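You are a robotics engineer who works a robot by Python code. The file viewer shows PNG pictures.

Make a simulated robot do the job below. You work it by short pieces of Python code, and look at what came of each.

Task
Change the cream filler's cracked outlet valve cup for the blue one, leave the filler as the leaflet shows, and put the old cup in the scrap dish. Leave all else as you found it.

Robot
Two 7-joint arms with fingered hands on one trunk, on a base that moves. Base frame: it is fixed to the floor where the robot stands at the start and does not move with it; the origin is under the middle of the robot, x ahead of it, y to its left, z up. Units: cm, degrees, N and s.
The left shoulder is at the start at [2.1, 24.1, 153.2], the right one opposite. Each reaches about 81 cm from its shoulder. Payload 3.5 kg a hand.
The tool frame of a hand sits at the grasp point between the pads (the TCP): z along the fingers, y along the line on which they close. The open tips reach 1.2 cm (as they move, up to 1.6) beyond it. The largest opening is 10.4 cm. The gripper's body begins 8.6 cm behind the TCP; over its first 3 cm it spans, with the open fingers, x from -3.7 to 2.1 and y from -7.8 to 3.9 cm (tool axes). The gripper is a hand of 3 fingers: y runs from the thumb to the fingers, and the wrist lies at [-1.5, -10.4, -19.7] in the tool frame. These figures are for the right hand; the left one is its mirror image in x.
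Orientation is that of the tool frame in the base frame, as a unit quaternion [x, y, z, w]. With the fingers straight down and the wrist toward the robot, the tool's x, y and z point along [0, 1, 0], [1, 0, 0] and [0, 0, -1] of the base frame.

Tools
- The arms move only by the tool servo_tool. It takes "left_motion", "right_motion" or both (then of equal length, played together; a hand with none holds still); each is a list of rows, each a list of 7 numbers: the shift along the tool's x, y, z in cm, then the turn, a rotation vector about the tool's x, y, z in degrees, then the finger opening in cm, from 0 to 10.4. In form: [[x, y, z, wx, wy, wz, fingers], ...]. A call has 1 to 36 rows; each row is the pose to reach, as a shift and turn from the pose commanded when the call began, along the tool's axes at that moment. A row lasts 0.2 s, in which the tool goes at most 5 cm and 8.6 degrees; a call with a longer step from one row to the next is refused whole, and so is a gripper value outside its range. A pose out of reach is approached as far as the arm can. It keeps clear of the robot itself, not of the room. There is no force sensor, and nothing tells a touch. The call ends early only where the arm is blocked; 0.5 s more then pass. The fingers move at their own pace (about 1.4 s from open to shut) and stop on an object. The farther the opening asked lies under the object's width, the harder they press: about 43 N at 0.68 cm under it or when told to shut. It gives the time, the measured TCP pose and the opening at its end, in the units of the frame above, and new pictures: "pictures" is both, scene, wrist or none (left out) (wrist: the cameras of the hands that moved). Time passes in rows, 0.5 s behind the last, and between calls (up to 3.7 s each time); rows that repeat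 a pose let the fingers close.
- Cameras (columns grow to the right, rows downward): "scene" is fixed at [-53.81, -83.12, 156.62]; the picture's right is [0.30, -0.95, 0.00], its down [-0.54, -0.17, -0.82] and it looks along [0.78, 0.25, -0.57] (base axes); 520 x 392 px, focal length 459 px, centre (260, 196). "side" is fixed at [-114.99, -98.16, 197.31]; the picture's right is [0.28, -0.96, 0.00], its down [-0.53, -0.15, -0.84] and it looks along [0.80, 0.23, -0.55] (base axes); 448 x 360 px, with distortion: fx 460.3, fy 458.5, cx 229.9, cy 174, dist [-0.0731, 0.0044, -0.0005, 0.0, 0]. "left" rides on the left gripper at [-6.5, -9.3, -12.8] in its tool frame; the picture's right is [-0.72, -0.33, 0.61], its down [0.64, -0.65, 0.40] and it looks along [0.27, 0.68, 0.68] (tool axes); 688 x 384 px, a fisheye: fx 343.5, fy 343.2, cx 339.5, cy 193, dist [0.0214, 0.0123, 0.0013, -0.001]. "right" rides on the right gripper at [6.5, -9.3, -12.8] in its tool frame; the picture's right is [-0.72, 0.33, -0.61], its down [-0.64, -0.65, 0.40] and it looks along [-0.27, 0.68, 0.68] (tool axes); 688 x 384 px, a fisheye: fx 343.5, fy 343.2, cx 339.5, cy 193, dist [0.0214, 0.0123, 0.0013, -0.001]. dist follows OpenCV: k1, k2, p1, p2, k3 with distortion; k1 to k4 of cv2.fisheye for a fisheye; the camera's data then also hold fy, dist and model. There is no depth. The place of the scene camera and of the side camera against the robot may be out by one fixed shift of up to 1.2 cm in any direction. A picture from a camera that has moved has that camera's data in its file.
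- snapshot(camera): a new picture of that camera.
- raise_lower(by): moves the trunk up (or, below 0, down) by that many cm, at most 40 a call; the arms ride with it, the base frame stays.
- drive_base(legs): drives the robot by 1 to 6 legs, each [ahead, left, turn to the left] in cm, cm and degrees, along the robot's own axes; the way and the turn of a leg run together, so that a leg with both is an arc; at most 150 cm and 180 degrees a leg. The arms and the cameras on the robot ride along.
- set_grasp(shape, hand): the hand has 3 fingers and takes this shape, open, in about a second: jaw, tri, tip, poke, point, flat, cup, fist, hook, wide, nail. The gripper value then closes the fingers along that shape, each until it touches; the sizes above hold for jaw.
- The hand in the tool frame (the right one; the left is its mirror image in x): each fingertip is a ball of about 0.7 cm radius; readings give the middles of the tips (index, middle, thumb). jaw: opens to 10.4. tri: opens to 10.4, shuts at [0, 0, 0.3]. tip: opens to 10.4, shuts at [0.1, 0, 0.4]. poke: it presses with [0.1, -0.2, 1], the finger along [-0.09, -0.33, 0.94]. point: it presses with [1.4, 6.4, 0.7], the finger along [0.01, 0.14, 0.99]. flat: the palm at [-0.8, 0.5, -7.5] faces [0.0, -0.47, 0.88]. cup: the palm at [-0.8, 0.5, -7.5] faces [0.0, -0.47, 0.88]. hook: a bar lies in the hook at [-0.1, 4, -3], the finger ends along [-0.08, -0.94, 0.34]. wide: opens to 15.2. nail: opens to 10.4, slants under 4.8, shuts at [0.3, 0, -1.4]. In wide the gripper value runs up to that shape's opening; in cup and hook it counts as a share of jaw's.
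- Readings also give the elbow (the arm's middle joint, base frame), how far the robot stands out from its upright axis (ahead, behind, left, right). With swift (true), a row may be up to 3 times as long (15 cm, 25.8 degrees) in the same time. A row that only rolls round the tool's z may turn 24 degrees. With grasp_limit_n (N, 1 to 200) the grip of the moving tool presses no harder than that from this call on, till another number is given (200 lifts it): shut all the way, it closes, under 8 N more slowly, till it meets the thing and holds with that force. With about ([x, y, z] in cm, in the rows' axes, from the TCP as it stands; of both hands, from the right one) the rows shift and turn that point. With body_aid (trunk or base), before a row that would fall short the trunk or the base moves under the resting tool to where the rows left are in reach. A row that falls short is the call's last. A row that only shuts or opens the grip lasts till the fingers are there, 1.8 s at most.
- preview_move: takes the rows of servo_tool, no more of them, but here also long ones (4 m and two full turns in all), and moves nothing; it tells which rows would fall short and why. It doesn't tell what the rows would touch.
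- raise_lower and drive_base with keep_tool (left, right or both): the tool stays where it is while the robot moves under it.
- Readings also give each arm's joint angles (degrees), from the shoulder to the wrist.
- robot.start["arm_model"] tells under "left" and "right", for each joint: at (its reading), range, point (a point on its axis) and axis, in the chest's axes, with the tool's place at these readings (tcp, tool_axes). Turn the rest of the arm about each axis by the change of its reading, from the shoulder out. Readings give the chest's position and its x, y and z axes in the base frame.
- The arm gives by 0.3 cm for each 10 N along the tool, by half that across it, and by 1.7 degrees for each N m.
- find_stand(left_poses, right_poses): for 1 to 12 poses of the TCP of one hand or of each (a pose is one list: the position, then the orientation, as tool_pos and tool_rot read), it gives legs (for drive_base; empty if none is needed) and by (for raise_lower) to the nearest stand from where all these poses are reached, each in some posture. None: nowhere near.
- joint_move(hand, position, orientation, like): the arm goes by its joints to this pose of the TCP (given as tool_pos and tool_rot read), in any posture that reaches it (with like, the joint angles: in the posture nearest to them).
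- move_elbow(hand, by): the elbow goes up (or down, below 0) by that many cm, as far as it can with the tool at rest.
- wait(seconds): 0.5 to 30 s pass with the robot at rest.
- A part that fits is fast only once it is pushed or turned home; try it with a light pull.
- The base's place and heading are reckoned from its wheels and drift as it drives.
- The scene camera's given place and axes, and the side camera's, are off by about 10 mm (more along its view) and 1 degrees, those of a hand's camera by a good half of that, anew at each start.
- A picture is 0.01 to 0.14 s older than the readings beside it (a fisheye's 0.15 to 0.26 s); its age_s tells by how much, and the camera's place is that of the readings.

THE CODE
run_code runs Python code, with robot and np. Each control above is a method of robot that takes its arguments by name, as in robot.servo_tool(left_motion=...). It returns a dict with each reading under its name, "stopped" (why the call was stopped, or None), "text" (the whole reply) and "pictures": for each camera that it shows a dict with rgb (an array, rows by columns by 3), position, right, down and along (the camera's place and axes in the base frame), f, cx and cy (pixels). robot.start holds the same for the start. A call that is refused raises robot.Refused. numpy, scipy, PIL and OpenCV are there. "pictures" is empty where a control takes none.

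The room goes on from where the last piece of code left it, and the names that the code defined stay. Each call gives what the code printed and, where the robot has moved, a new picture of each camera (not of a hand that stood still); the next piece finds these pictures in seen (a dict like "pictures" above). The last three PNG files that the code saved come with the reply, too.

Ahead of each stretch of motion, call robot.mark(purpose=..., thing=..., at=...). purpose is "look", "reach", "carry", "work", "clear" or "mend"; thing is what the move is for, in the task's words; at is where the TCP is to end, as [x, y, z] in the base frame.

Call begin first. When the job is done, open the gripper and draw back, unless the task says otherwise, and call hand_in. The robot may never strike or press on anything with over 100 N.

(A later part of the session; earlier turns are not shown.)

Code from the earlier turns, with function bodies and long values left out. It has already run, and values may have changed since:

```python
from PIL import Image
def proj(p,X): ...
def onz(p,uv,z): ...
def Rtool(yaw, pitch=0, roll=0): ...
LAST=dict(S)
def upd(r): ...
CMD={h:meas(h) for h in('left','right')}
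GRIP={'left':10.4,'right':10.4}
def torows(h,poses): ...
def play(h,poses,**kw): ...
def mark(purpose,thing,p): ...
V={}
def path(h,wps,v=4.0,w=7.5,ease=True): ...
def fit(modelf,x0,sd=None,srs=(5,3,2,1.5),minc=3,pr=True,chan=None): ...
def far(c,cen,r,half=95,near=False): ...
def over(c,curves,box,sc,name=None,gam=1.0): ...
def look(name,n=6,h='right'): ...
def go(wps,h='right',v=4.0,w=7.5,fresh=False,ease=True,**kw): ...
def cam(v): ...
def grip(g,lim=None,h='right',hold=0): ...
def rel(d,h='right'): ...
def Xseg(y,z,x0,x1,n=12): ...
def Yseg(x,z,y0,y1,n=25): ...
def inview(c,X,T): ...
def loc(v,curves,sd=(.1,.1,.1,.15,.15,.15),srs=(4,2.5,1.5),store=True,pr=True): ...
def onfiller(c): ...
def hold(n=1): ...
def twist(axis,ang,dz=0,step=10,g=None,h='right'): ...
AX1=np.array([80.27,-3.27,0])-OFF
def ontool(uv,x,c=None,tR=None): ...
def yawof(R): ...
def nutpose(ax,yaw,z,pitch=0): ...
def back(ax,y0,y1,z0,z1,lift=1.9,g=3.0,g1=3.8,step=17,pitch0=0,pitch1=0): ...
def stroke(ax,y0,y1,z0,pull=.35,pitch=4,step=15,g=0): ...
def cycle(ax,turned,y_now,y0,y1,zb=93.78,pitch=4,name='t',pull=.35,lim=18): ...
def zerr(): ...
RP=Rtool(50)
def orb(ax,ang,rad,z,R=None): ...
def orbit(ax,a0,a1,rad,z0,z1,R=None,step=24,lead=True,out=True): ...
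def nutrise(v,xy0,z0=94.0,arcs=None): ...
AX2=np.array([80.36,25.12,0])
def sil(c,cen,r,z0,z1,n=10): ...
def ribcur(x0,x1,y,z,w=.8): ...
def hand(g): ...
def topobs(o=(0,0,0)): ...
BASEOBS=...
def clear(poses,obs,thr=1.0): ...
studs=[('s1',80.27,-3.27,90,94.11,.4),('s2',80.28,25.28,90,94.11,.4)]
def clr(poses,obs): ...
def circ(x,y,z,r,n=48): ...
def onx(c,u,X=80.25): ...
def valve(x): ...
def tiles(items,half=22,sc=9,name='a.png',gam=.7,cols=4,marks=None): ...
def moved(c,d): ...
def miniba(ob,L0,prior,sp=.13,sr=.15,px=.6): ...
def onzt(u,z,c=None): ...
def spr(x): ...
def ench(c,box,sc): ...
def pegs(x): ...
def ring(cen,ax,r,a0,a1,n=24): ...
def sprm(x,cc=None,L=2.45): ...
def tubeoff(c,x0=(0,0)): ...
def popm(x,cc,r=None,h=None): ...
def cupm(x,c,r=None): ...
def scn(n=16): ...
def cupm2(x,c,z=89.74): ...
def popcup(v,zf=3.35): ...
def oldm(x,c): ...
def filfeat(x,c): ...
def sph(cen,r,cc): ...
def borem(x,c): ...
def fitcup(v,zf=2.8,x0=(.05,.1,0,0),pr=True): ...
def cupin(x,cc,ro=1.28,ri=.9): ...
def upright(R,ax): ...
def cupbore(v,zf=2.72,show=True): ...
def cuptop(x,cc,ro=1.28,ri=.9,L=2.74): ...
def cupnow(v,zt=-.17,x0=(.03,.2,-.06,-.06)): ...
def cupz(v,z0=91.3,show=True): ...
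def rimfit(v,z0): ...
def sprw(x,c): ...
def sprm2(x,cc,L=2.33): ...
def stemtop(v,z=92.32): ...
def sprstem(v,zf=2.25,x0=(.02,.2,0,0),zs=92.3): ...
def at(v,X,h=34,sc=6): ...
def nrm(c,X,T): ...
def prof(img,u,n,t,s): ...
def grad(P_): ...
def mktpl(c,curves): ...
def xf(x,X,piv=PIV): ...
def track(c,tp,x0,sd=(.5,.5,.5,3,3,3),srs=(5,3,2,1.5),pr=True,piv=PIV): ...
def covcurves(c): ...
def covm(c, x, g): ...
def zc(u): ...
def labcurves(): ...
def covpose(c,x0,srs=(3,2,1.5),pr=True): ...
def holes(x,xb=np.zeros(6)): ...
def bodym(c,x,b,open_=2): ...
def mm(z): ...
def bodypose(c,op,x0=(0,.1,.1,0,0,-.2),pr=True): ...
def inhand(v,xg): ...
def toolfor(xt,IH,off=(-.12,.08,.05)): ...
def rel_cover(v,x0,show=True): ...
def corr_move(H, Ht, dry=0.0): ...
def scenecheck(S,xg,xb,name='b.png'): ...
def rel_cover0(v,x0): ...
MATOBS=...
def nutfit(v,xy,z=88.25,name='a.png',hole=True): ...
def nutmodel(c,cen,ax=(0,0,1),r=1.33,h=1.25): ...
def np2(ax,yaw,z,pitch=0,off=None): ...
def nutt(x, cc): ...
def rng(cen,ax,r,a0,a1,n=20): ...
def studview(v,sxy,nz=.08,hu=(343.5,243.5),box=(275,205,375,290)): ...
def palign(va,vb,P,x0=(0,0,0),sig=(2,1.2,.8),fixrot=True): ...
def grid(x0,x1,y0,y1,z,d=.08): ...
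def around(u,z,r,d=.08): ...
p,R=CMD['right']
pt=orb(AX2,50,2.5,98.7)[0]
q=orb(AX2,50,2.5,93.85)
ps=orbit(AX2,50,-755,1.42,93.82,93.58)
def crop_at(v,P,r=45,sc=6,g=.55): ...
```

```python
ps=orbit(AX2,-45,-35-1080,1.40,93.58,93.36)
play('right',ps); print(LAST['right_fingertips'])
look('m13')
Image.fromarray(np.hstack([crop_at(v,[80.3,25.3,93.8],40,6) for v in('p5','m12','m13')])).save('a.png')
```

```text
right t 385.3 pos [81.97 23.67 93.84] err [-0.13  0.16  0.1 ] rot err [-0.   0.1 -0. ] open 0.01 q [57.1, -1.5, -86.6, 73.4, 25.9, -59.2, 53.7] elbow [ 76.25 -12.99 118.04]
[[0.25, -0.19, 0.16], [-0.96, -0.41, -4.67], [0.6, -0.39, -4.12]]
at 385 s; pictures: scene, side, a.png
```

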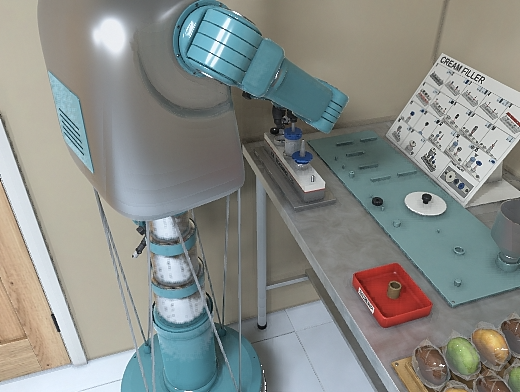

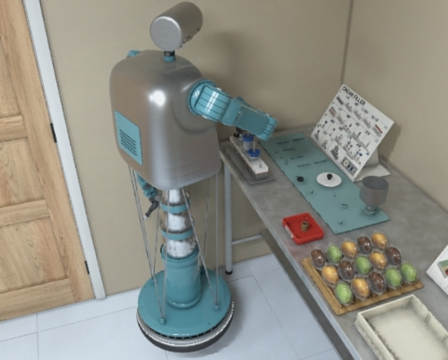

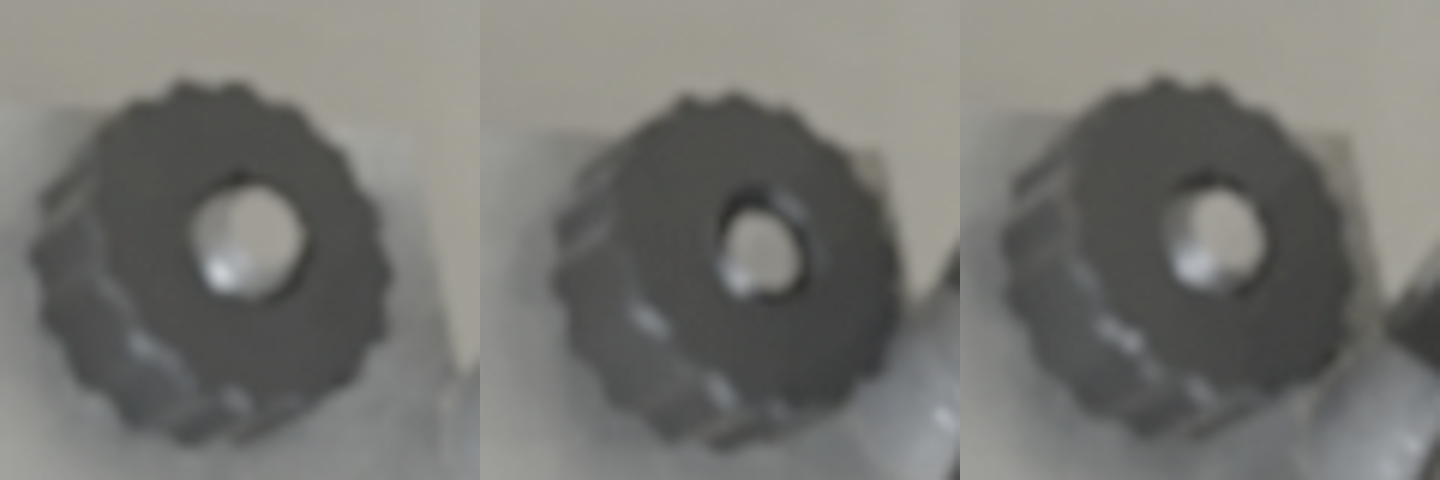

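```python
def nuth(v,xy=(80.3,25.3),z0=93.9,show=True,half=70):
    c=cam(v)
    # nut silhouette (top far arc + bottom near arc) with assumed z -> xy
    x=fit(lambda x:[(c,*far(c,(x[0],x[1],z0),1.29,half)),(c,*far(c,(x[0],x[1],z0-1.17),1.29,60,True))],xy,srs=(7,4,3,2),pr=False)
    # stud: far arc of top
    s_=fit(lambda y:[(c,*far(c,(y[0],y[1],z0+.2),.31,100))],x,[.3,.3],srs=(3,2,1.5,1),pr=False)
    d=np.r_[x,z0]-c['position']; hz=d[:2]/np.linalg.norm(d[:2]); k=-d[2]/np.linalg.norm(d[:2])
    rise=.2+k*((s_-x)@hz); lat=np.cross(hz,s_-x)
    u=proj(c,np.array([[*x,z0]])).reshape(-1).astype(int)
    im=over(c,[far(c,(*x,z0),1.29,half)[0],far(c,(*x,z0-1.17),1.29,60,True)[0],far(c,(*s_,z0+.2),.31,100)[0][::4]],np.array([u[0]-42,u[1]-38,u[0]+38,u[1]+42]),5,None,.55)
    print(v,'xy',x.round(2),'stud above nut',round(rise,3),'lat',round(float(lat),3)); return im
ims=[nuth(v) for v in('p1','p4','p5','p6','p8','p9','m12','m13')]
Image.fromarray(np.vstack([np.hstack(ims[:4]),np.hstack(ims[4:])])).save('a.png')
```

```text
p1 xy [80.42 25.14] stud above nut 0.219 lat -0.014
p4 xy [80.26 25.26] stud above nut 0.224 lat -0.011
p5 xy [80.31 25.31] stud above nut 0.231 lat 0.018
p6 xy [80.62 25.2 ] stud above nut 0.186 lat 0.003
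p8 xy [80.58 25.49] stud above nut -0.096 lat -0.059
p9 xy [80.67 25.48] stud above nut 0.093 lat -0.022
m12 xy [80.62 25.26] stud above nut -0.05 lat -0.029
m13 xy [80.37 25.36] stud above nut 0.127 lat -0.018
at 385 s; pictures: a.png
```

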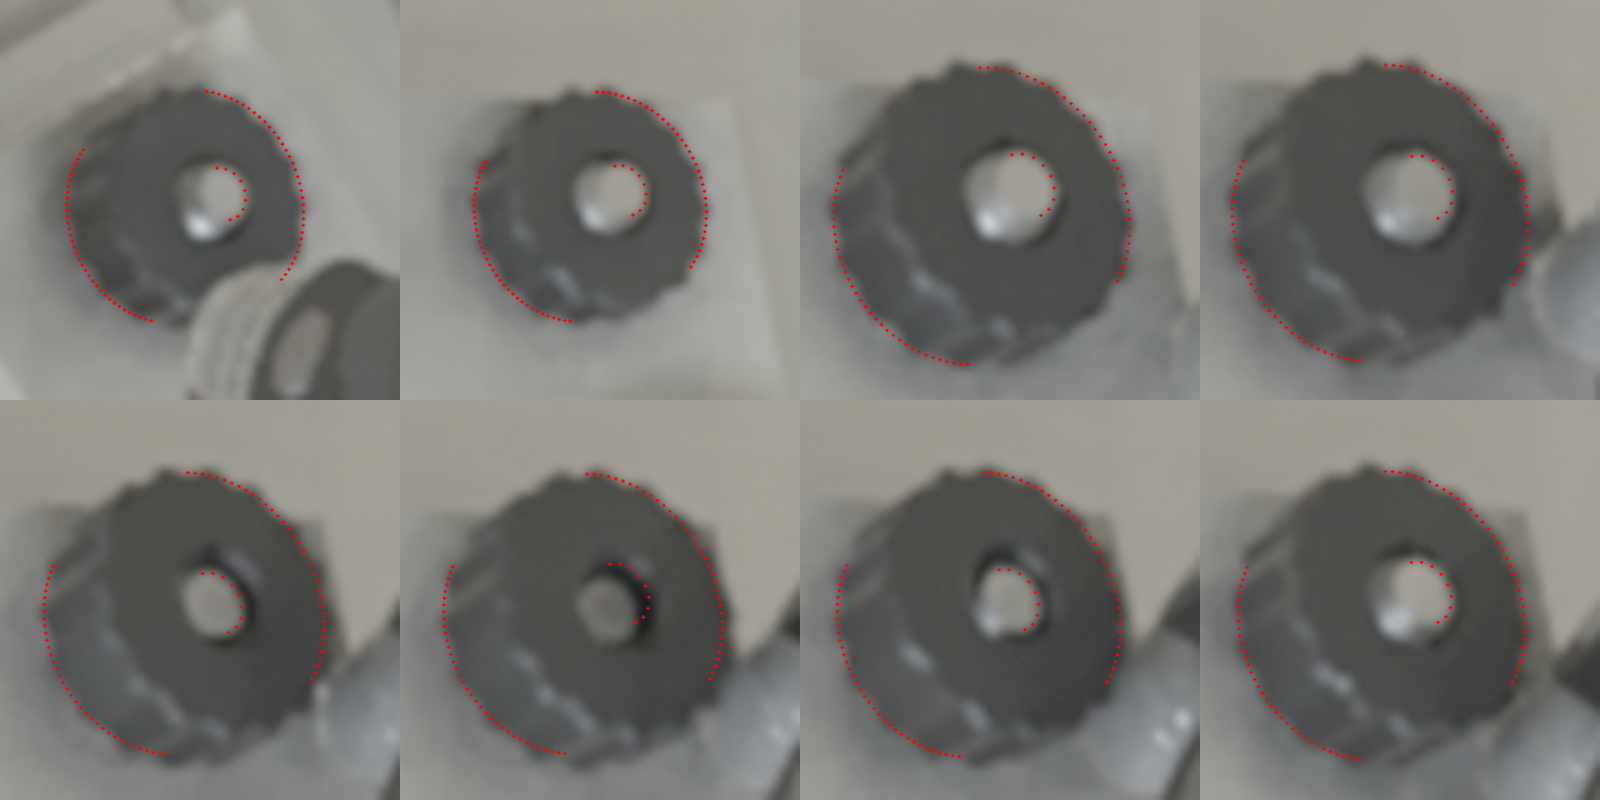

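```python
ps=orbit(AX2,-45,-35-720,1.33,93.42,93.36)
play('right',ps); print(LAST['right_fingertips'])
look('m14')
Image.fromarray(np.hstack([nuth(v) for v in('p5','m13','m14')])).save('a.png')
```

```text
right t 392.3 pos [81.97 23.79 93.76] err [-0.08  0.23  0.02] rot err [-0.   0.1 -0. ] open 0.01 q [57.3, -1.6, -86.5, 73.2, 26.2, -59.2, 53.5] elbow [ 75.98 -12.96 118.06]
[[0.25, -0.19, 0.16], [-0.96, -0.41, -4.67], [0.6, -0.39, -4.12]]
p5 xy [80.31 25.31] stud above nut 0.231 lat 0.018
m13 xy [80.37 25.36] stud above nut 0.127 lat -0.018
m14 xy [80.21 25.27] stud above nut 0.216 lat 0.001
at 392 s; pictures: scene, side, a.png
```

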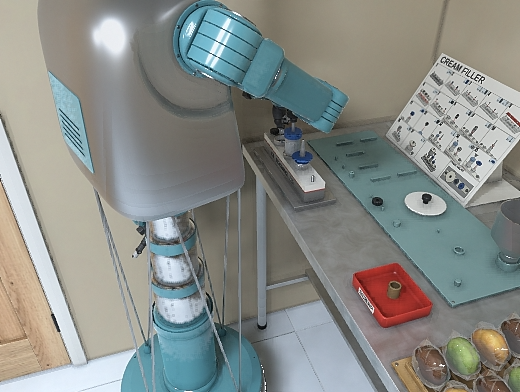

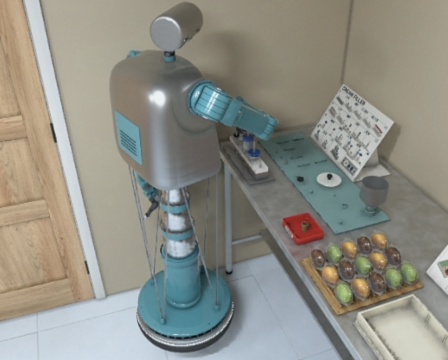

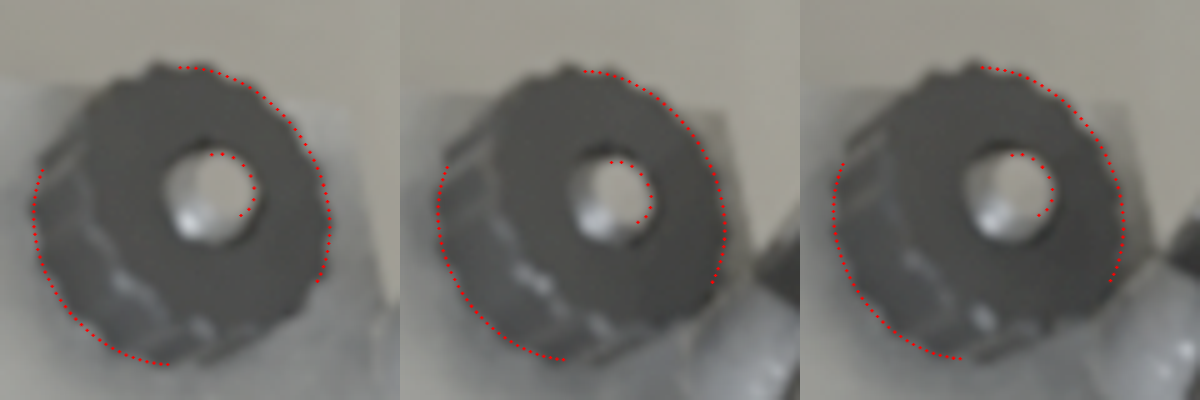

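```python
AXF=np.array([80.34,25.08])
p1,R1=np2(AXF,70,98.5,off=np.array([.05,.1,0]))
pg,Rg=np2(AXF,92,93.8,off=np.array([.05,.1,0]))
mark('reach','far cover nut',pg)
go([(rel([.1,-.1,2.2]),RP,0),(p1,R1,0)],v=2.5)
upd(robot.set_grasp(shape='tri',hand='right')); GRIP['right']=10.4
w=[(pg+[0,0,3.4],Rg,4.2,.5),(pg+[0,0,1.6],Rg,3.7,1.0),(pg,Rg,3.7,1.2)]
clear(path('right',w),topobs()+BASEOBS+[('nut',80.28,25.28,92.5,93.85,1.35)],1.5)
```

```text
right t 394.0 pos [80.31 25.18 98.64] err [-0.04  0.21  0.14] rot err [ 0.1  0.  -0.2] open 0.01 q [64.5, 0.1, -86.8, 77.0, 43.5, -53.9, 32.2] elbow [ 78.17 -13.23 121.49]
clearance {'sock': (0.26, 7, [0.0, -2.6, 0.3]), 'nut': (0.29, 8, [0.6, 2.6, 0.4]), 'cover': (0.24, 8, [0.0, -2.6, 0.3])} rows 9
at 395 s; pictures: scene, right, side
```

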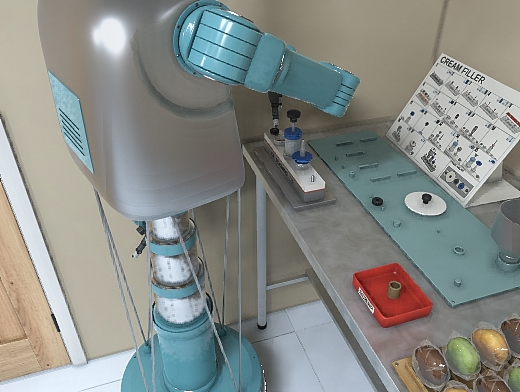

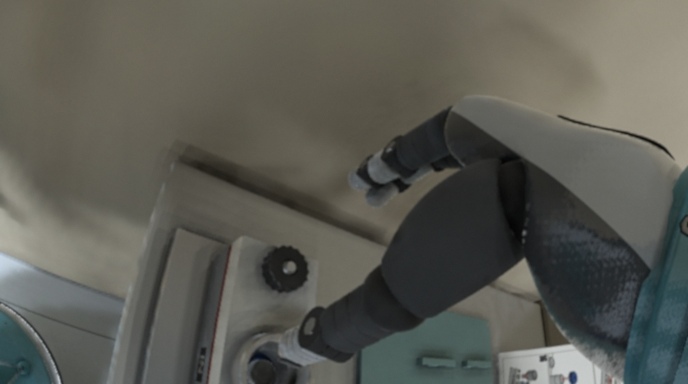

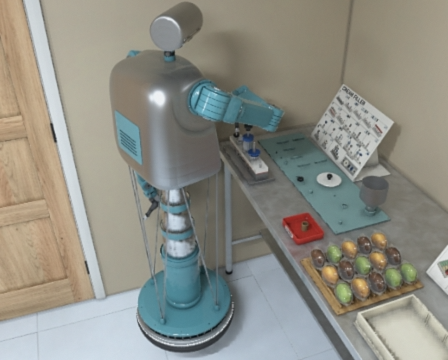

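```python
go(w)
grip(0,25,hold=1); print(LAST['right_fingertips']); look('m15')
ps=twist(AXF,-70,-.02,step=10); ps.append(ps[-1])
mark('work','far cover nut',ps[-1][0])
play('right',ps,swift=True); print(LAST['right_fingertips']); look('m16')
def inhand(vs,box=(295,205,385,285),sc=6,g=.5): return np.hstack([np.array(Image.fromarray((255*(cam(v)['rgb']/255.)**g).astype(np.uint8)).crop(box).resize(((box[2]-box[0])*sc,(box[3]-box[1])*sc),Image.BICUBIC)) for v in vs])
Image.fromarray(inhand(['m15','m16'],sc=8)).save('a.png')
```

```text
right t 397.0 pos [80.13 25.   94.04] err [-0.27  0.02  0.24] rot err [-0.3 -0.   0.2] open 3.84 q [63.6, -2.2, -89.6, 62.3, 69.4, -41.7, -9.6] elbow [ 77.26 -12.07 120.69]
right t 398.5 pos [80.15 25.02 94.02] err [-0.24  0.04  0.22] rot err [-0.1 -0.1  0.2] open 2.2 q [63.5, -2.2, -89.6, 62.3, 69.4, -41.7, -9.7] elbow [ 77.26 -12.07 120.69]
[[0.88, 1.91, 0.41], [-0.88, 1.61, 0.42], [0.1, -1.7, 0.24]]
right t 400.4 pos [79.96 24.99 93.96] err [-0.3  -0.01  0.18] rot err [ 0.3  0.2 -0.3] open 1.96 q [52.2, -13.2, -83.7, 65.6, 12.1, -78.2, 79.2] elbow [ 71.63  -8.   117.06]
[[0.81, 1.68, 0.35], [-1.03, 1.41, 0.28], [-0.13, -1.75, 0.28]]
at 400 s; pictures: scene, right, side, a.png
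```

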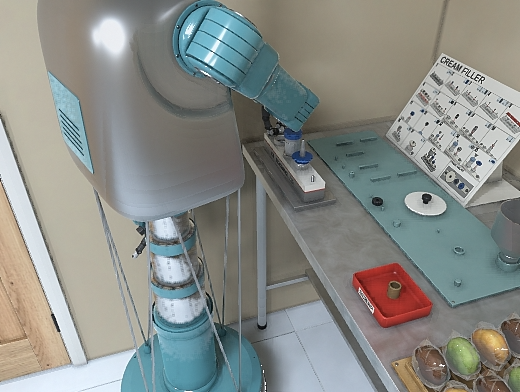

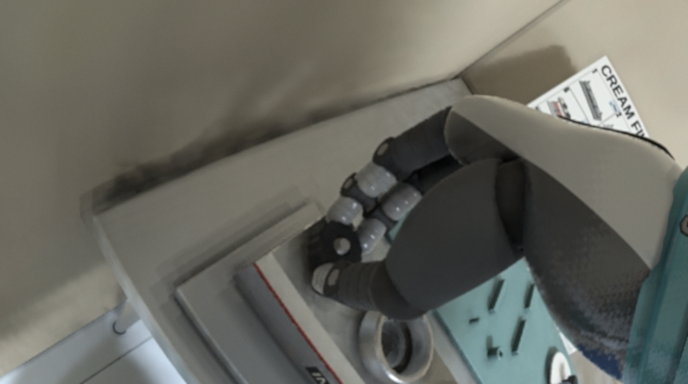

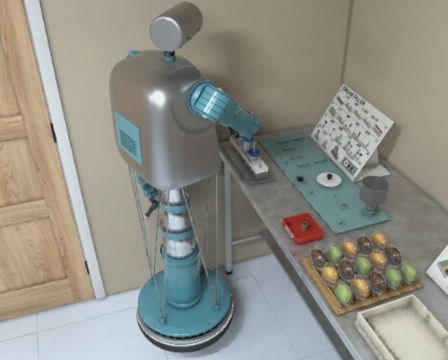

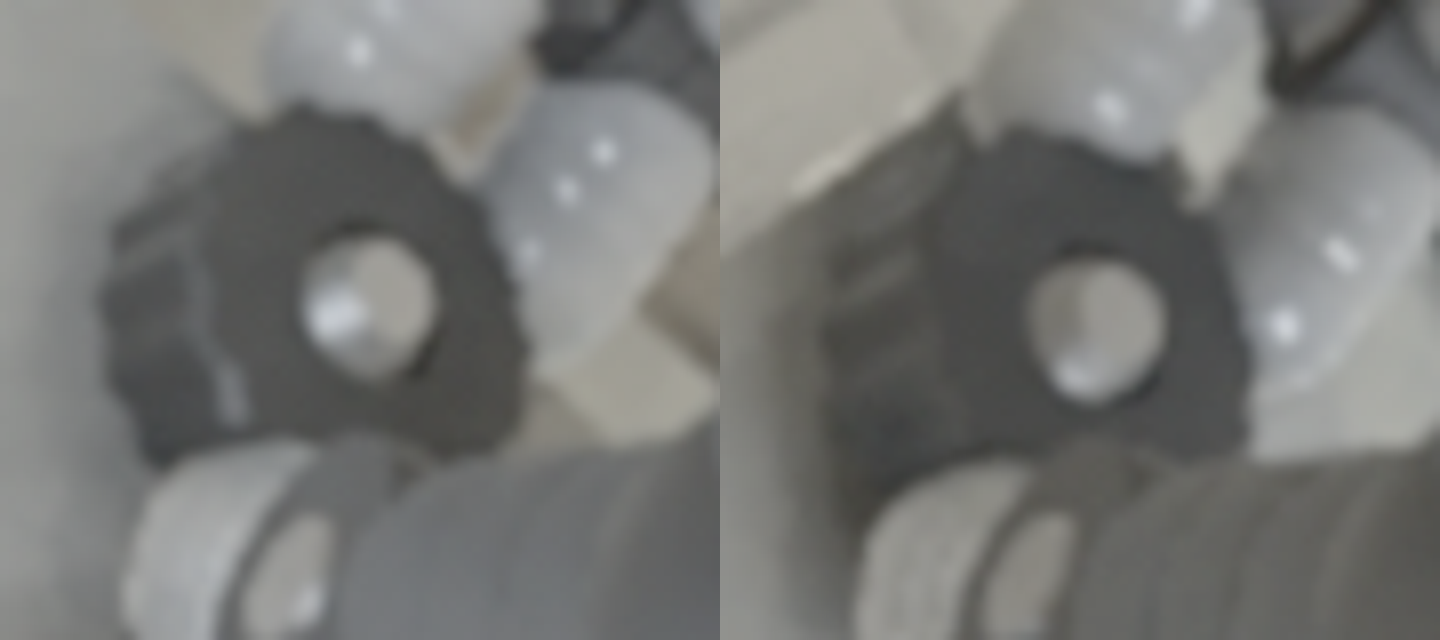

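```python
def regrip(ax,ang,g=3.4,step=14,lim=25,lift=0):
    p,R=CMD['right']
    ps=[(p,R,g)]+twist(ax,ang,0,step=step,g=g)
    if lift:
        n=len(ps)
        ps=[(q+[0,0,lift*min(1,i/1.5,(n-1-i)/1.5)],r_,g_) for i,(q,r_,g_) in enumerate(ps)]
    ps+=[ps[-1],(*ps[-1][:2],0)]
    return play('right',ps,swift=True,grasp_limit_n=lim)
regrip(AXF,70); print(LAST['right_fingertips']); look('m17')
ps=twist(AXF,-70,-.02,step=10); ps.append(ps[-1])
play('right',ps,swift=True); print(LAST['right_fingertips']); look('m18')
Image.fromarray(inhand(['m17','m18'],sc=8)).save('a.png')
```

```text
right t 403.8 pos [80.26 25.3  93.86] err [-0.14  0.32  0.08] rot err [ 0.3  0.3 -0.2] open 2.56 q [63.8, -2.7, -90.7, 61.0, 70.8, -40.4, -10.1] elbow [ 77.33 -11.97 120.65]
[[0.9, 2.13, 0.43], [-0.89, 1.66, 0.37], [0.05, -2.1, 0.32]]
right t 405.6 pos [80.15 24.86 93.8 ] err [-0.11 -0.14  0.04] rot err [ 0.2  0.3 -0. ] open 1.67 q [53.6, -12.6, -85.4, 66.0, 14.1, -77.7, 80.1] elbow [ 72.51  -8.01 117.22]
[[0.96, 1.67, 0.43], [-0.89, 1.34, 0.3], [-0.3, -1.7, 0.28]]
at 406 s; pictures: scene, side, a.png
```

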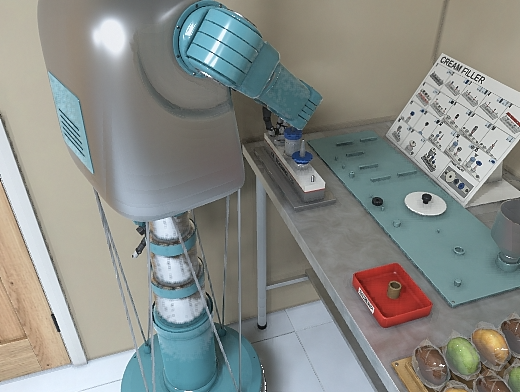

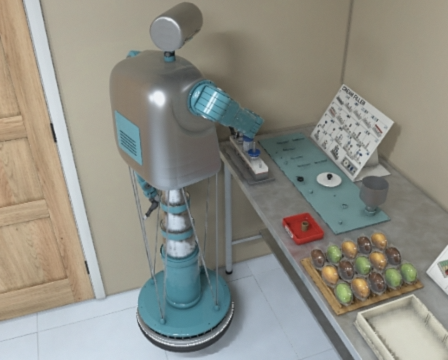

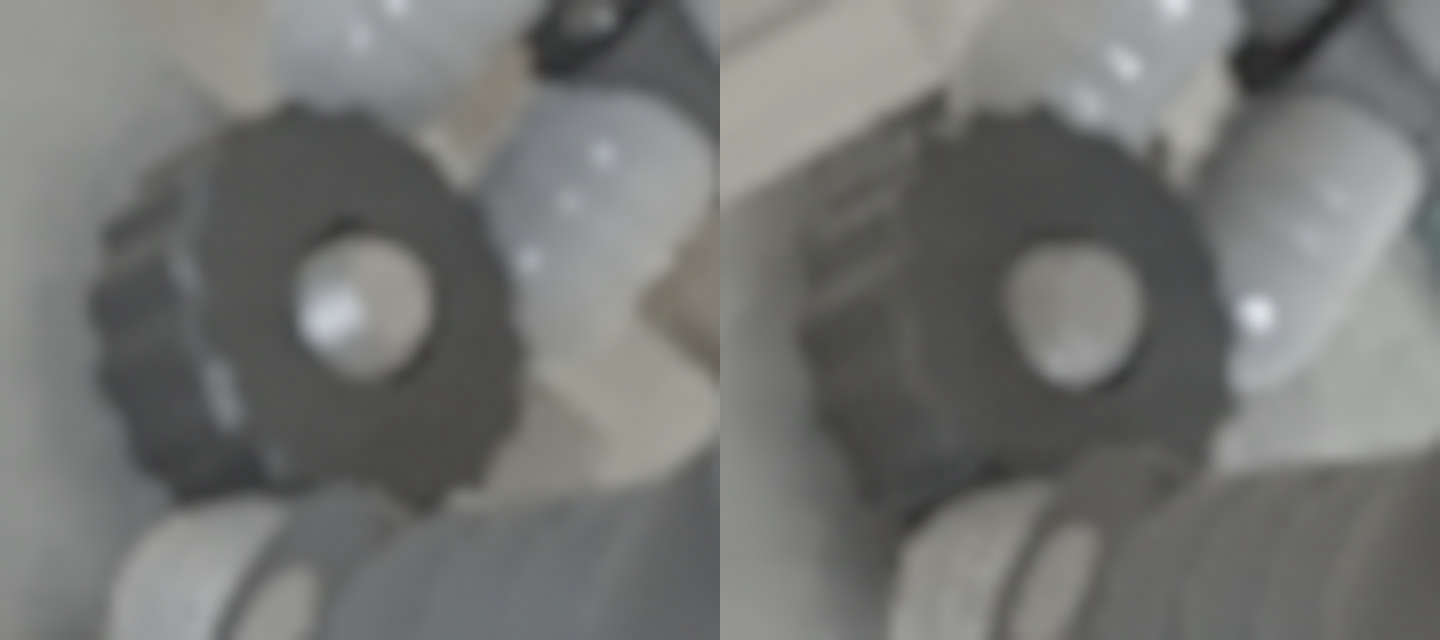

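```python
regrip(AXF,27,lim=32)
p,R=CMD['right']
ps=[(p,R,0)]*2+twist(AXF,-27,0,step=6.8); ps.append(ps[-1])
play('right',ps); print(LAST['right_fingertips']); look('m19')
Image.fromarray(inhand(['m18','m19'],sc=8)).save('a.png')
```

```text
right t 408.6 pos [80.06 25.21 93.77] err [-0.25  0.24  0.01] rot err [-0.   0.1 -0.3] open 1.76 q [57.1, -5.0, -88.1, 71.7, 24.6, -60.8, 57.4] elbow [ 74.71 -11.47 118.32]
right t 410.5 pos [80.1  24.99 93.79] err [-0.17 -0.01  0.03] rot err [-0.2  0.3 -0.3] open 1.6 q [53.7, -13.3, -85.6, 64.9, 14.2, -77.8, 80.4] elbow [ 72.05  -7.71 117.2 ]
[[0.91, 1.54, 0.4], [-0.96, 1.03, 0.19], [-0.4, -1.86, 0.15]]
at 410 s; pictures: scene, side, a.png
```

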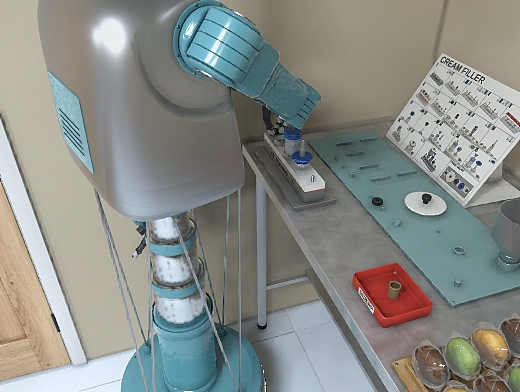

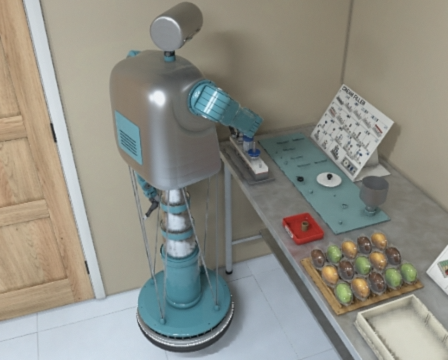

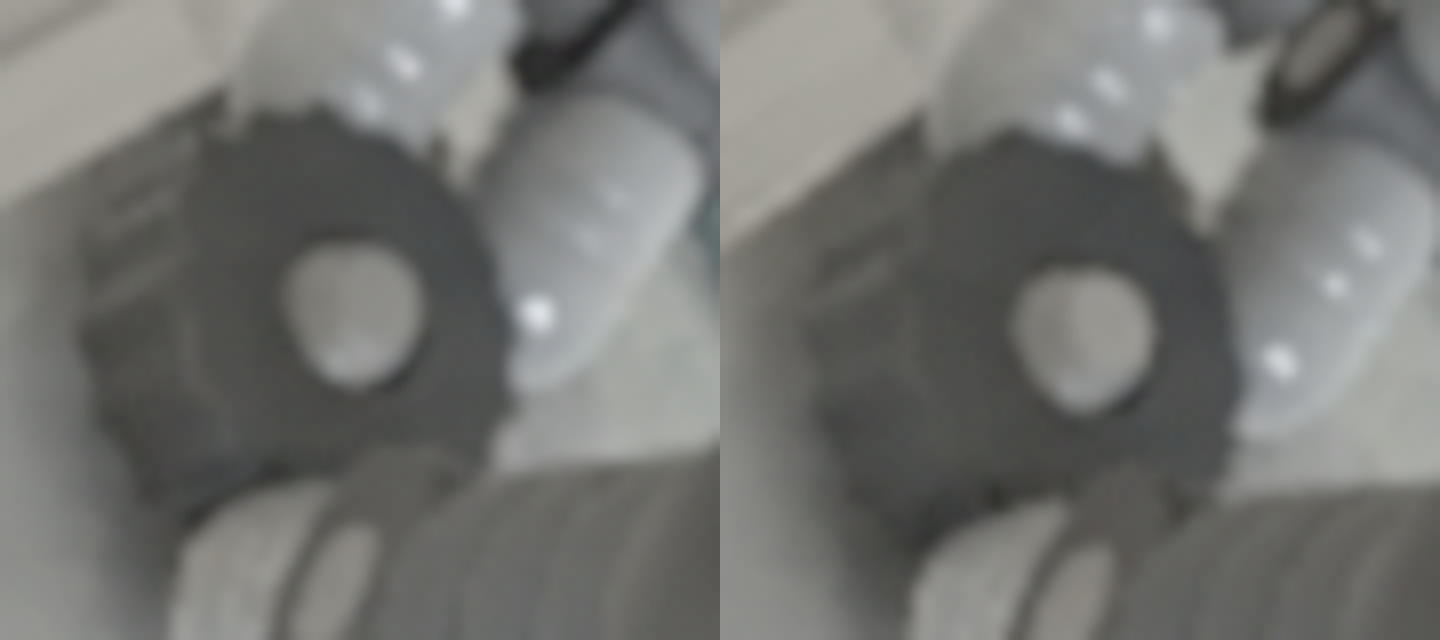

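```python
def studlen(v,u0=None,xy=(80.3,25.3)):
    c=cam(v); im=c['rgb'].astype(float).mean(2)
    if u0 is None: u0=proj(c,np.array([[*xy,94.0]])).reshape(-1)
    x0,y0=int(u0[0])-16,int(u0[1])-16; sub=np.array(Image.fromarray(im[y0:y0+33,x0:x0+33].astype(np.float32)).resize((330,330),Image.BICUBIC))
    from scipy.ndimage import label
    lo=np.percentile(sub,25); L,n=label(sub>lo+.35*(np.percentile(sub[120:210,120:210],60)-lo)); k=np.bincount(L[130:200,130:200].ravel(),minlength=n+1); k[0]=0; M=L==k.argmax()
    yy,xx=np.nonzero(M); U=np.c_[x0+(xx+.5)/10-.5,y0+(yy+.5)/10-.5][::7]
    Q=np.array([onz(c,u,94.0)[:2] for u in U]); d=Q.mean(0)-c['position'][:2]; k_=(c['position'][2]-94)/np.linalg.norm(d); d/=np.linalg.norm(d); r=Q@d; t=Q@np.array([-d[1],d[0]])
    print(v,'len',(4*r.std()).round(3),'wid',(4*t.std()).round(3),'k',round(k_,2),'diff*k',((4*r.std()-4*t.std())*k_).round(3))
for v in('p1','p2','p3','p4','p5','p6','m13','m14','m15','m16','m17','m18','m19'): studlen(v)
Image.fromarray(np.vstack([inhand(['p2','p3','m15']),inhand(['m17','m18','m19'])])).save('a.png')
```

```text
p1 len 1.046 wid 0.805 k 1.4 diff*k 0.339
p2 len 1.196 wid 0.893 k 1.1 diff*k 0.332
p3 len 1.101 wid 0.83 k 1.08 diff*k 0.292
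p4 len 1.058 wid 0.753 k 1.52 diff*k 0.466
p5 len 1.081 wid 0.762 k 1.29 diff*k 0.411
p6 len 1.057 wid 0.816 k 1.29 diff*k 0.311
m13 len 1.023 wid 0.683 k 1.17 diff*k 0.4
m14 len 1.087 wid 0.756 k 1.2 diff*k 0.398
m15 len 1.131 wid 0.792 k 1.07 diff*k 0.362
m16 len 1.118 wid 0.829 k 1.08 diff*k 0.312
m17 len 1.192 wid 0.853 k 1.07 diff*k 0.363
m18 len 1.132 wid 0.874 k 1.09 diff*k 0.282
m19 len 1.11 wid 0.848 k 1.09 diff*k 0.284
at 410 s; pictures: a.png
```

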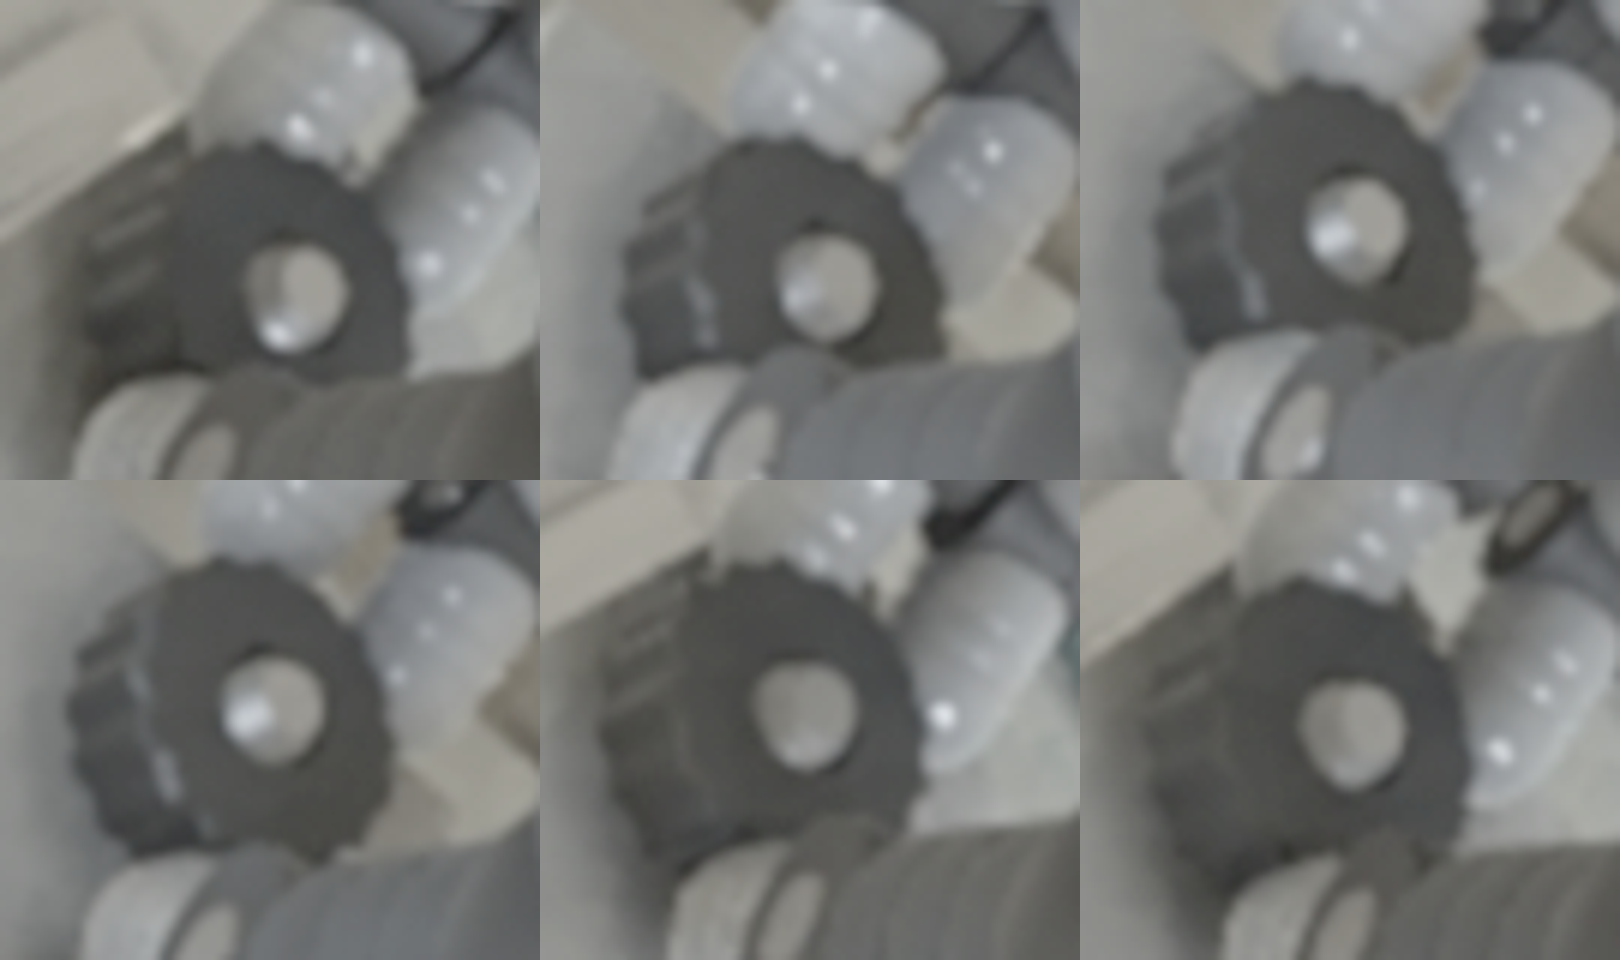

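```python
c=cam('m3'); x=nutfit('m3',[95.5,-10.5]); x2=nutfit('m2',[95.5,-10.5])
RN2=Rtool(30)
p,R=CMD['right']
mark('clear','far cover nut',p+[0,0,3])
play('right',[(p,R,3.4)])
w=[(p+[0,0,2.2],R,3.6,1.8),([84,24,98],Rtool(30),3.6),([92.5,14,98],Rtool(35),3.6),([95.5,-7,93.5],RN2,3.6),([95.55,-10.65,90.6],RN2,3.6,2.5)]
obs=[o for o in MATOBS]+topobs()+BASEOBS
ps=path('right',w); clear(ps,obs,2.0)
print(robot.preview_move(right_motion=torows('right',ps))['text'][:200])
```

```text
fit [ 95.716 -10.448] n 37 of 72 med px 0.33
 tcp [ 95.34 -16.85  88.33] nut in tool [4.68 4.38 0.07]
  fit [ 95.726 -10.411] n 67 of 72 med px 0.6
 tcp [ 95.41 -16.53  91.21] nut in tool [4.51 4.16 2.96]
right t 411.8 pos [80.   25.22 93.95] err [-0.27  0.22  0.19] rot err [-0.2  0.3 -0.3] open 3.29 q [53.8, -13.5, -85.5, 64.8, 14.3, -77.7, 80.2] elbow [ 71.85  -7.89 117.42]
clearance {'cover': (1.21, 0, [0.6, 2.4, 0.4]), 'pknob': (1.81, 7, [6.5, -9.3, -12.8]), 'nut1': (1.54, 15, [0.6, 2.5, 0.4])} rows 16
every row is in reach
right fingertips at the last pose, as now bent (base frame): [[50.3, -83.3, 90.3], [49.6, -85.0, 90.2], [45.4, -82.2, 90.4]]
at 412 s; pictures: scene, right, side, a.png
```

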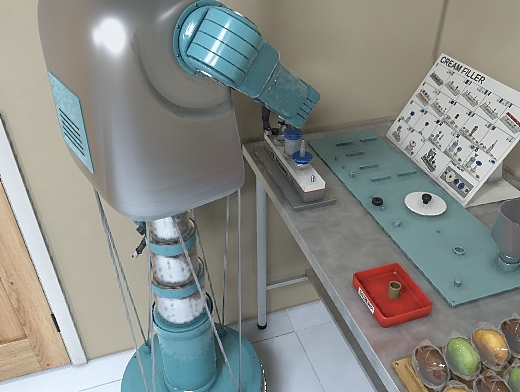

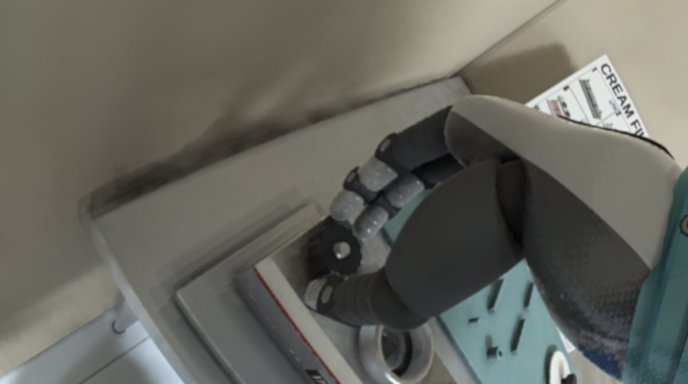

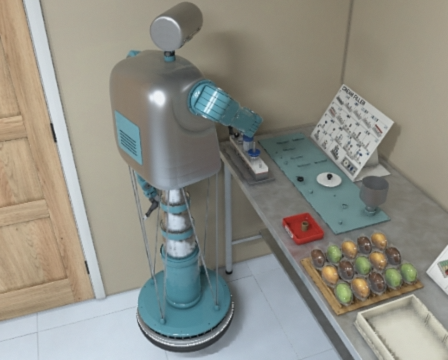

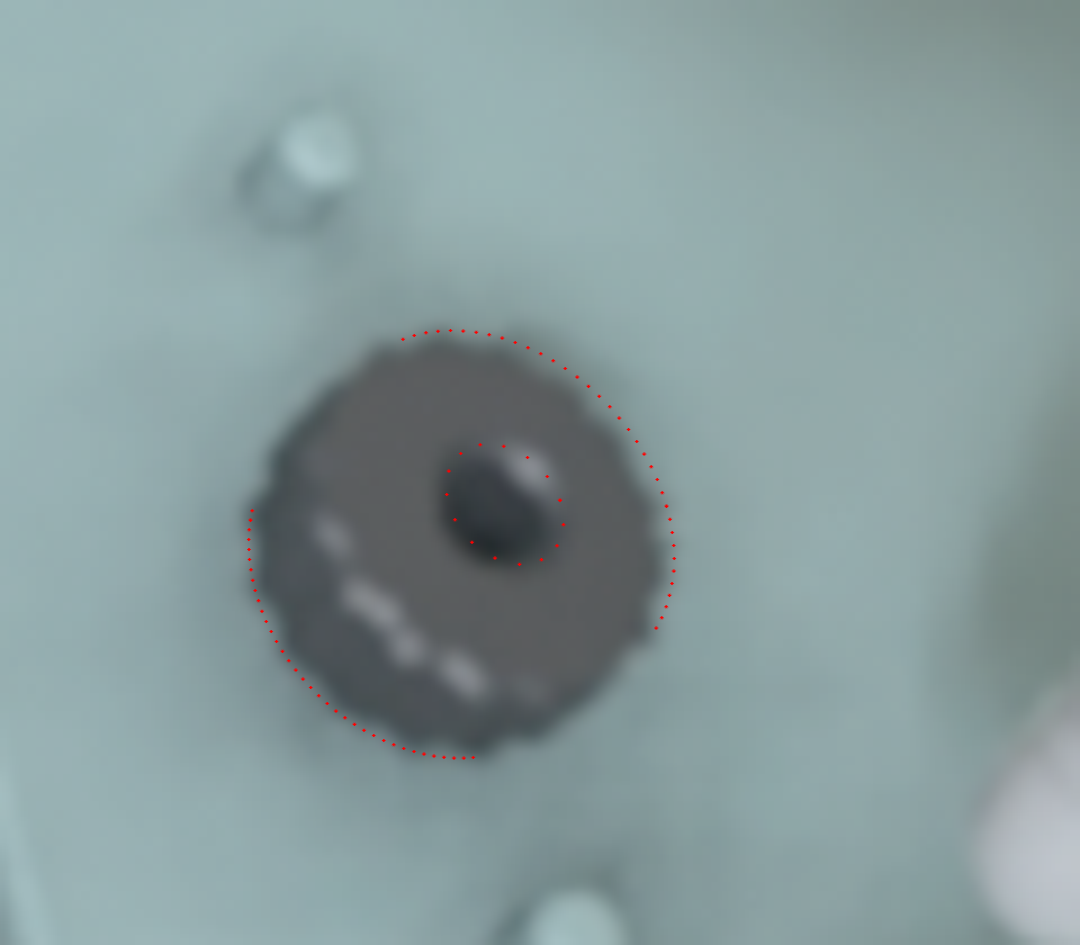

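```python
look('m20'); im=nuth('m20')
pn=np.array([95.66,-10.64,88.15])
w=[(p+[0,0,2.2],R,3.6,1.8),([84.5,24.5,98],Rtool(30),3.6),([93,15,98],Rtool(35),3.8),([95.6,-7,93.5],RN2,3.8),(pn+[0,0,2],RN2,3.8,2.8),(pn,RN2,3.8,1.3)]
clear(path('right',w),obs,1.5)
mark('reach','near cover nut',pn)
go(w)
look('n1'); x=nutfit('n1',[95.7,-10.4]); print(LAST['right_fingertips']); Image.fromarray(im).save('b.png')
```

```text
m20 xy [80.21 25.12] stud above nut 0.272 lat -0.03
clearance {'cover': (1.19, 0, [0.6, 2.4, 0.4]), 'nut1': (0.41, 17, [0.0, -2.6, 0.3]), 'peg1': (1.33, 17, [0.6, 2.6, 0.4]), 'table': (0.16, 17, [0.6, 2.6, 0.4])} rows 18
right t 415.7 pos [ 95.28 -10.54  88.22] err [-0.38  0.1   0.07] rot err [ 0.1 -0.   0.1] open 3.69 q [49.7, 50.0, -84.5, 94.6, 24.2, -40.7, 60.1] elbow [ 75.66 -39.56 120.62]
  fit [ 95.602 -10.622] n 40 of 72 med px 0.31
 tcp [ 95.4  -10.57  88.28] nut in tool [-0.15  0.15  0.03]
[[0.9, 2.59, 0.44], [-0.96, 2.61, 0.39], [0.02, -2.65, 0.36]]
at 416 s; pictures: scene, right, side, a.png, b.png
```

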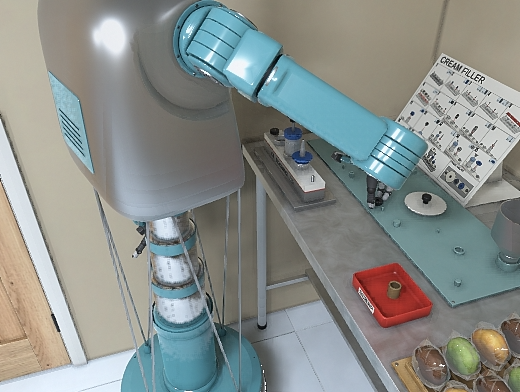

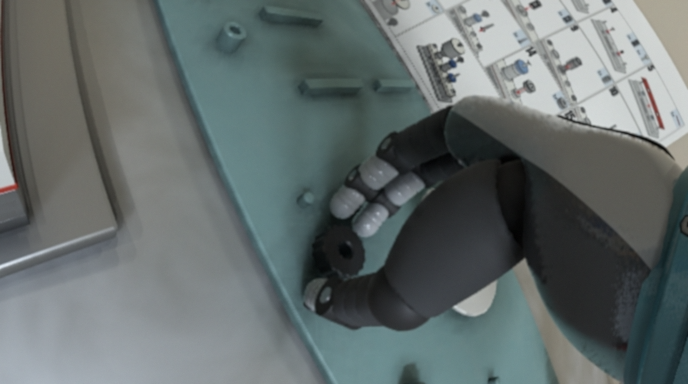

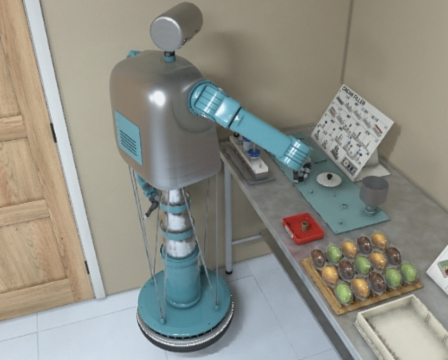

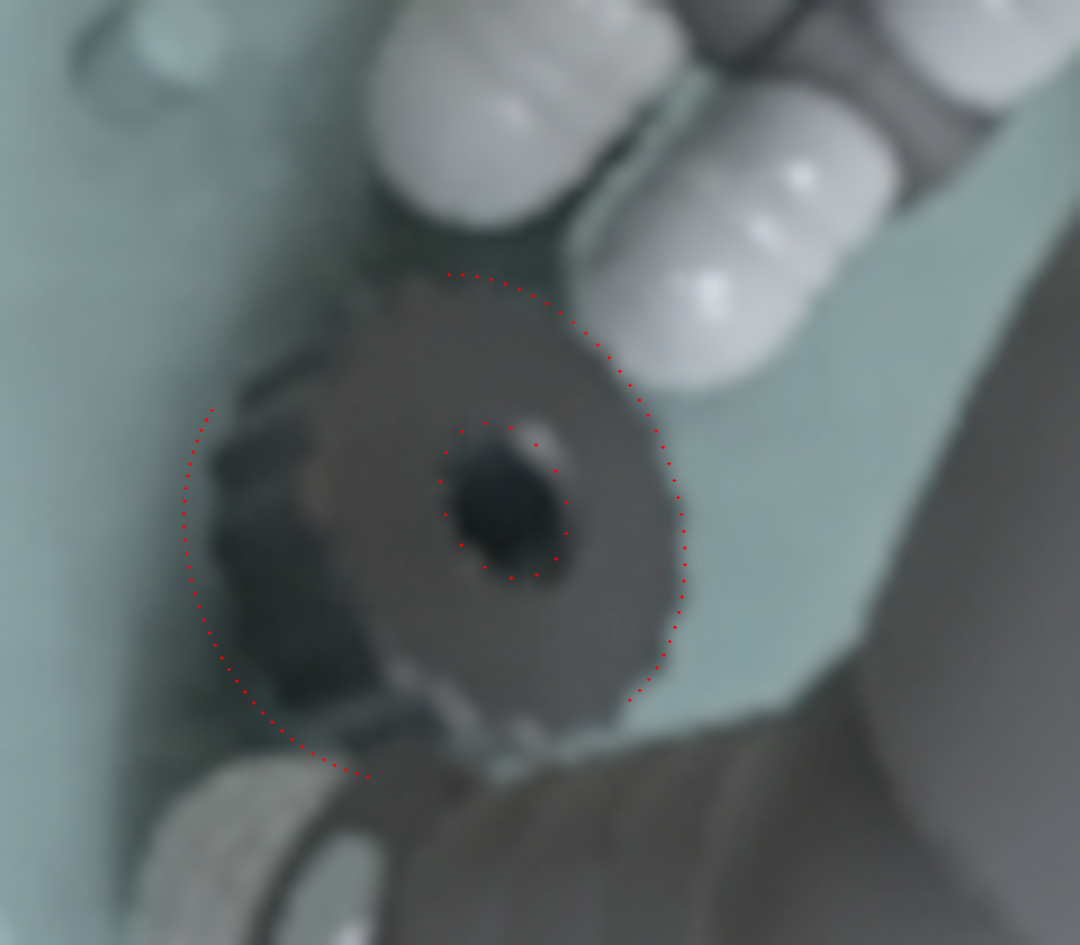

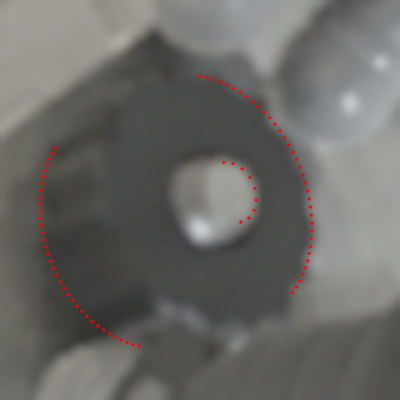

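```python
grip(0,12,hold=2); print(LAST['right_fingertips'])
pf,Rf=np2(AX1,50,97.2,off=np.array([.05,.15,0])); pf=pf+[0,-.05,0]
w=[(pn+[0,0,2.3],RN2,0,2.0),([92,-9,96],Rtool(36),0),([83,-4.3,98],Rf,0),(pf,Rf,0,2.0)]
ps=path('right',w); clear(ps,topobs()+BASEOBS+studs,2.0)
for y in (50,35,10,-8):
    print(y,end=' '); clear([(*np2(AX1,y,z),g) for z in(94.3,95,97) for g in(2.3,3.4)],topobs()+BASEOBS,1.5)
t=robot.preview_move(right_motion=torows('right',ps))['text']; print(t[:100])
if t.startswith('every row is in reach'):
    mark('carry','near cover nut',pf)
    go(w); print(LAST['right_fingertips'],LAST['right_opening'])
    c=look('n2')
    Image.fromarray((255*(c['rgb']/255.)**.6).astype(np.uint8)).crop((260,190,400,310)).resize((1120,960),Image.BICUBIC).save('a.png')
```

```text
right t 417.3 pos [ 95.29 -10.56  88.21] err [-0.37  0.08  0.06] rot err [ 0.1 -0.   0.1] open 2.06 q [49.7, 50.0, -84.5, 94.6, 24.2, -40.7, 60.1] elbow [ 75.66 -39.56 120.62]
[[0.94, 1.6, 0.44], [-0.8, 1.71, 0.37], [0.0, -1.76, 0.37]]
clearance {'table': (1.29, 0, [0.6, 0.7, 0.4])} rows 10
50 clearance {'flange': (0.74, 1, [0.6, 4.4, -2.1]), 'cover': (0.71, 0, [0.6, 1.8, 0.4])} rows 6
35 clearance {'cover': (0.71, 0, [0.6, 1.8, 0.4])} rows 6
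10 clearance {'cover': (0.71, 0, [0.6, 1.8, 0.4])} rows 6
-8 clearance {'cover': (0.71, 0, [0.6, 1.8, 0.4])} rows 6
every row is in reach
right fingertips at the last pose, as now bent (base frame): [[46.2, -65.9, 96
right t 419.6 pos [80.14 -3.27 97.42] err [-0.14  0.27  0.22] rot err [ 0.1  0.1 -0.3] open 1.9 q [53.1, 51.7, -88.2, 129.4, 21.8, -60.6, 58.3] elbow [ 75.97 -39.79 122.24]
[[0.94, 1.6, 0.44], [-0.87, 1.56, 0.38], [0.04, -2.02, 0.21]] 1.9
at 420 s; pictures: scene, right, side, a.png
```

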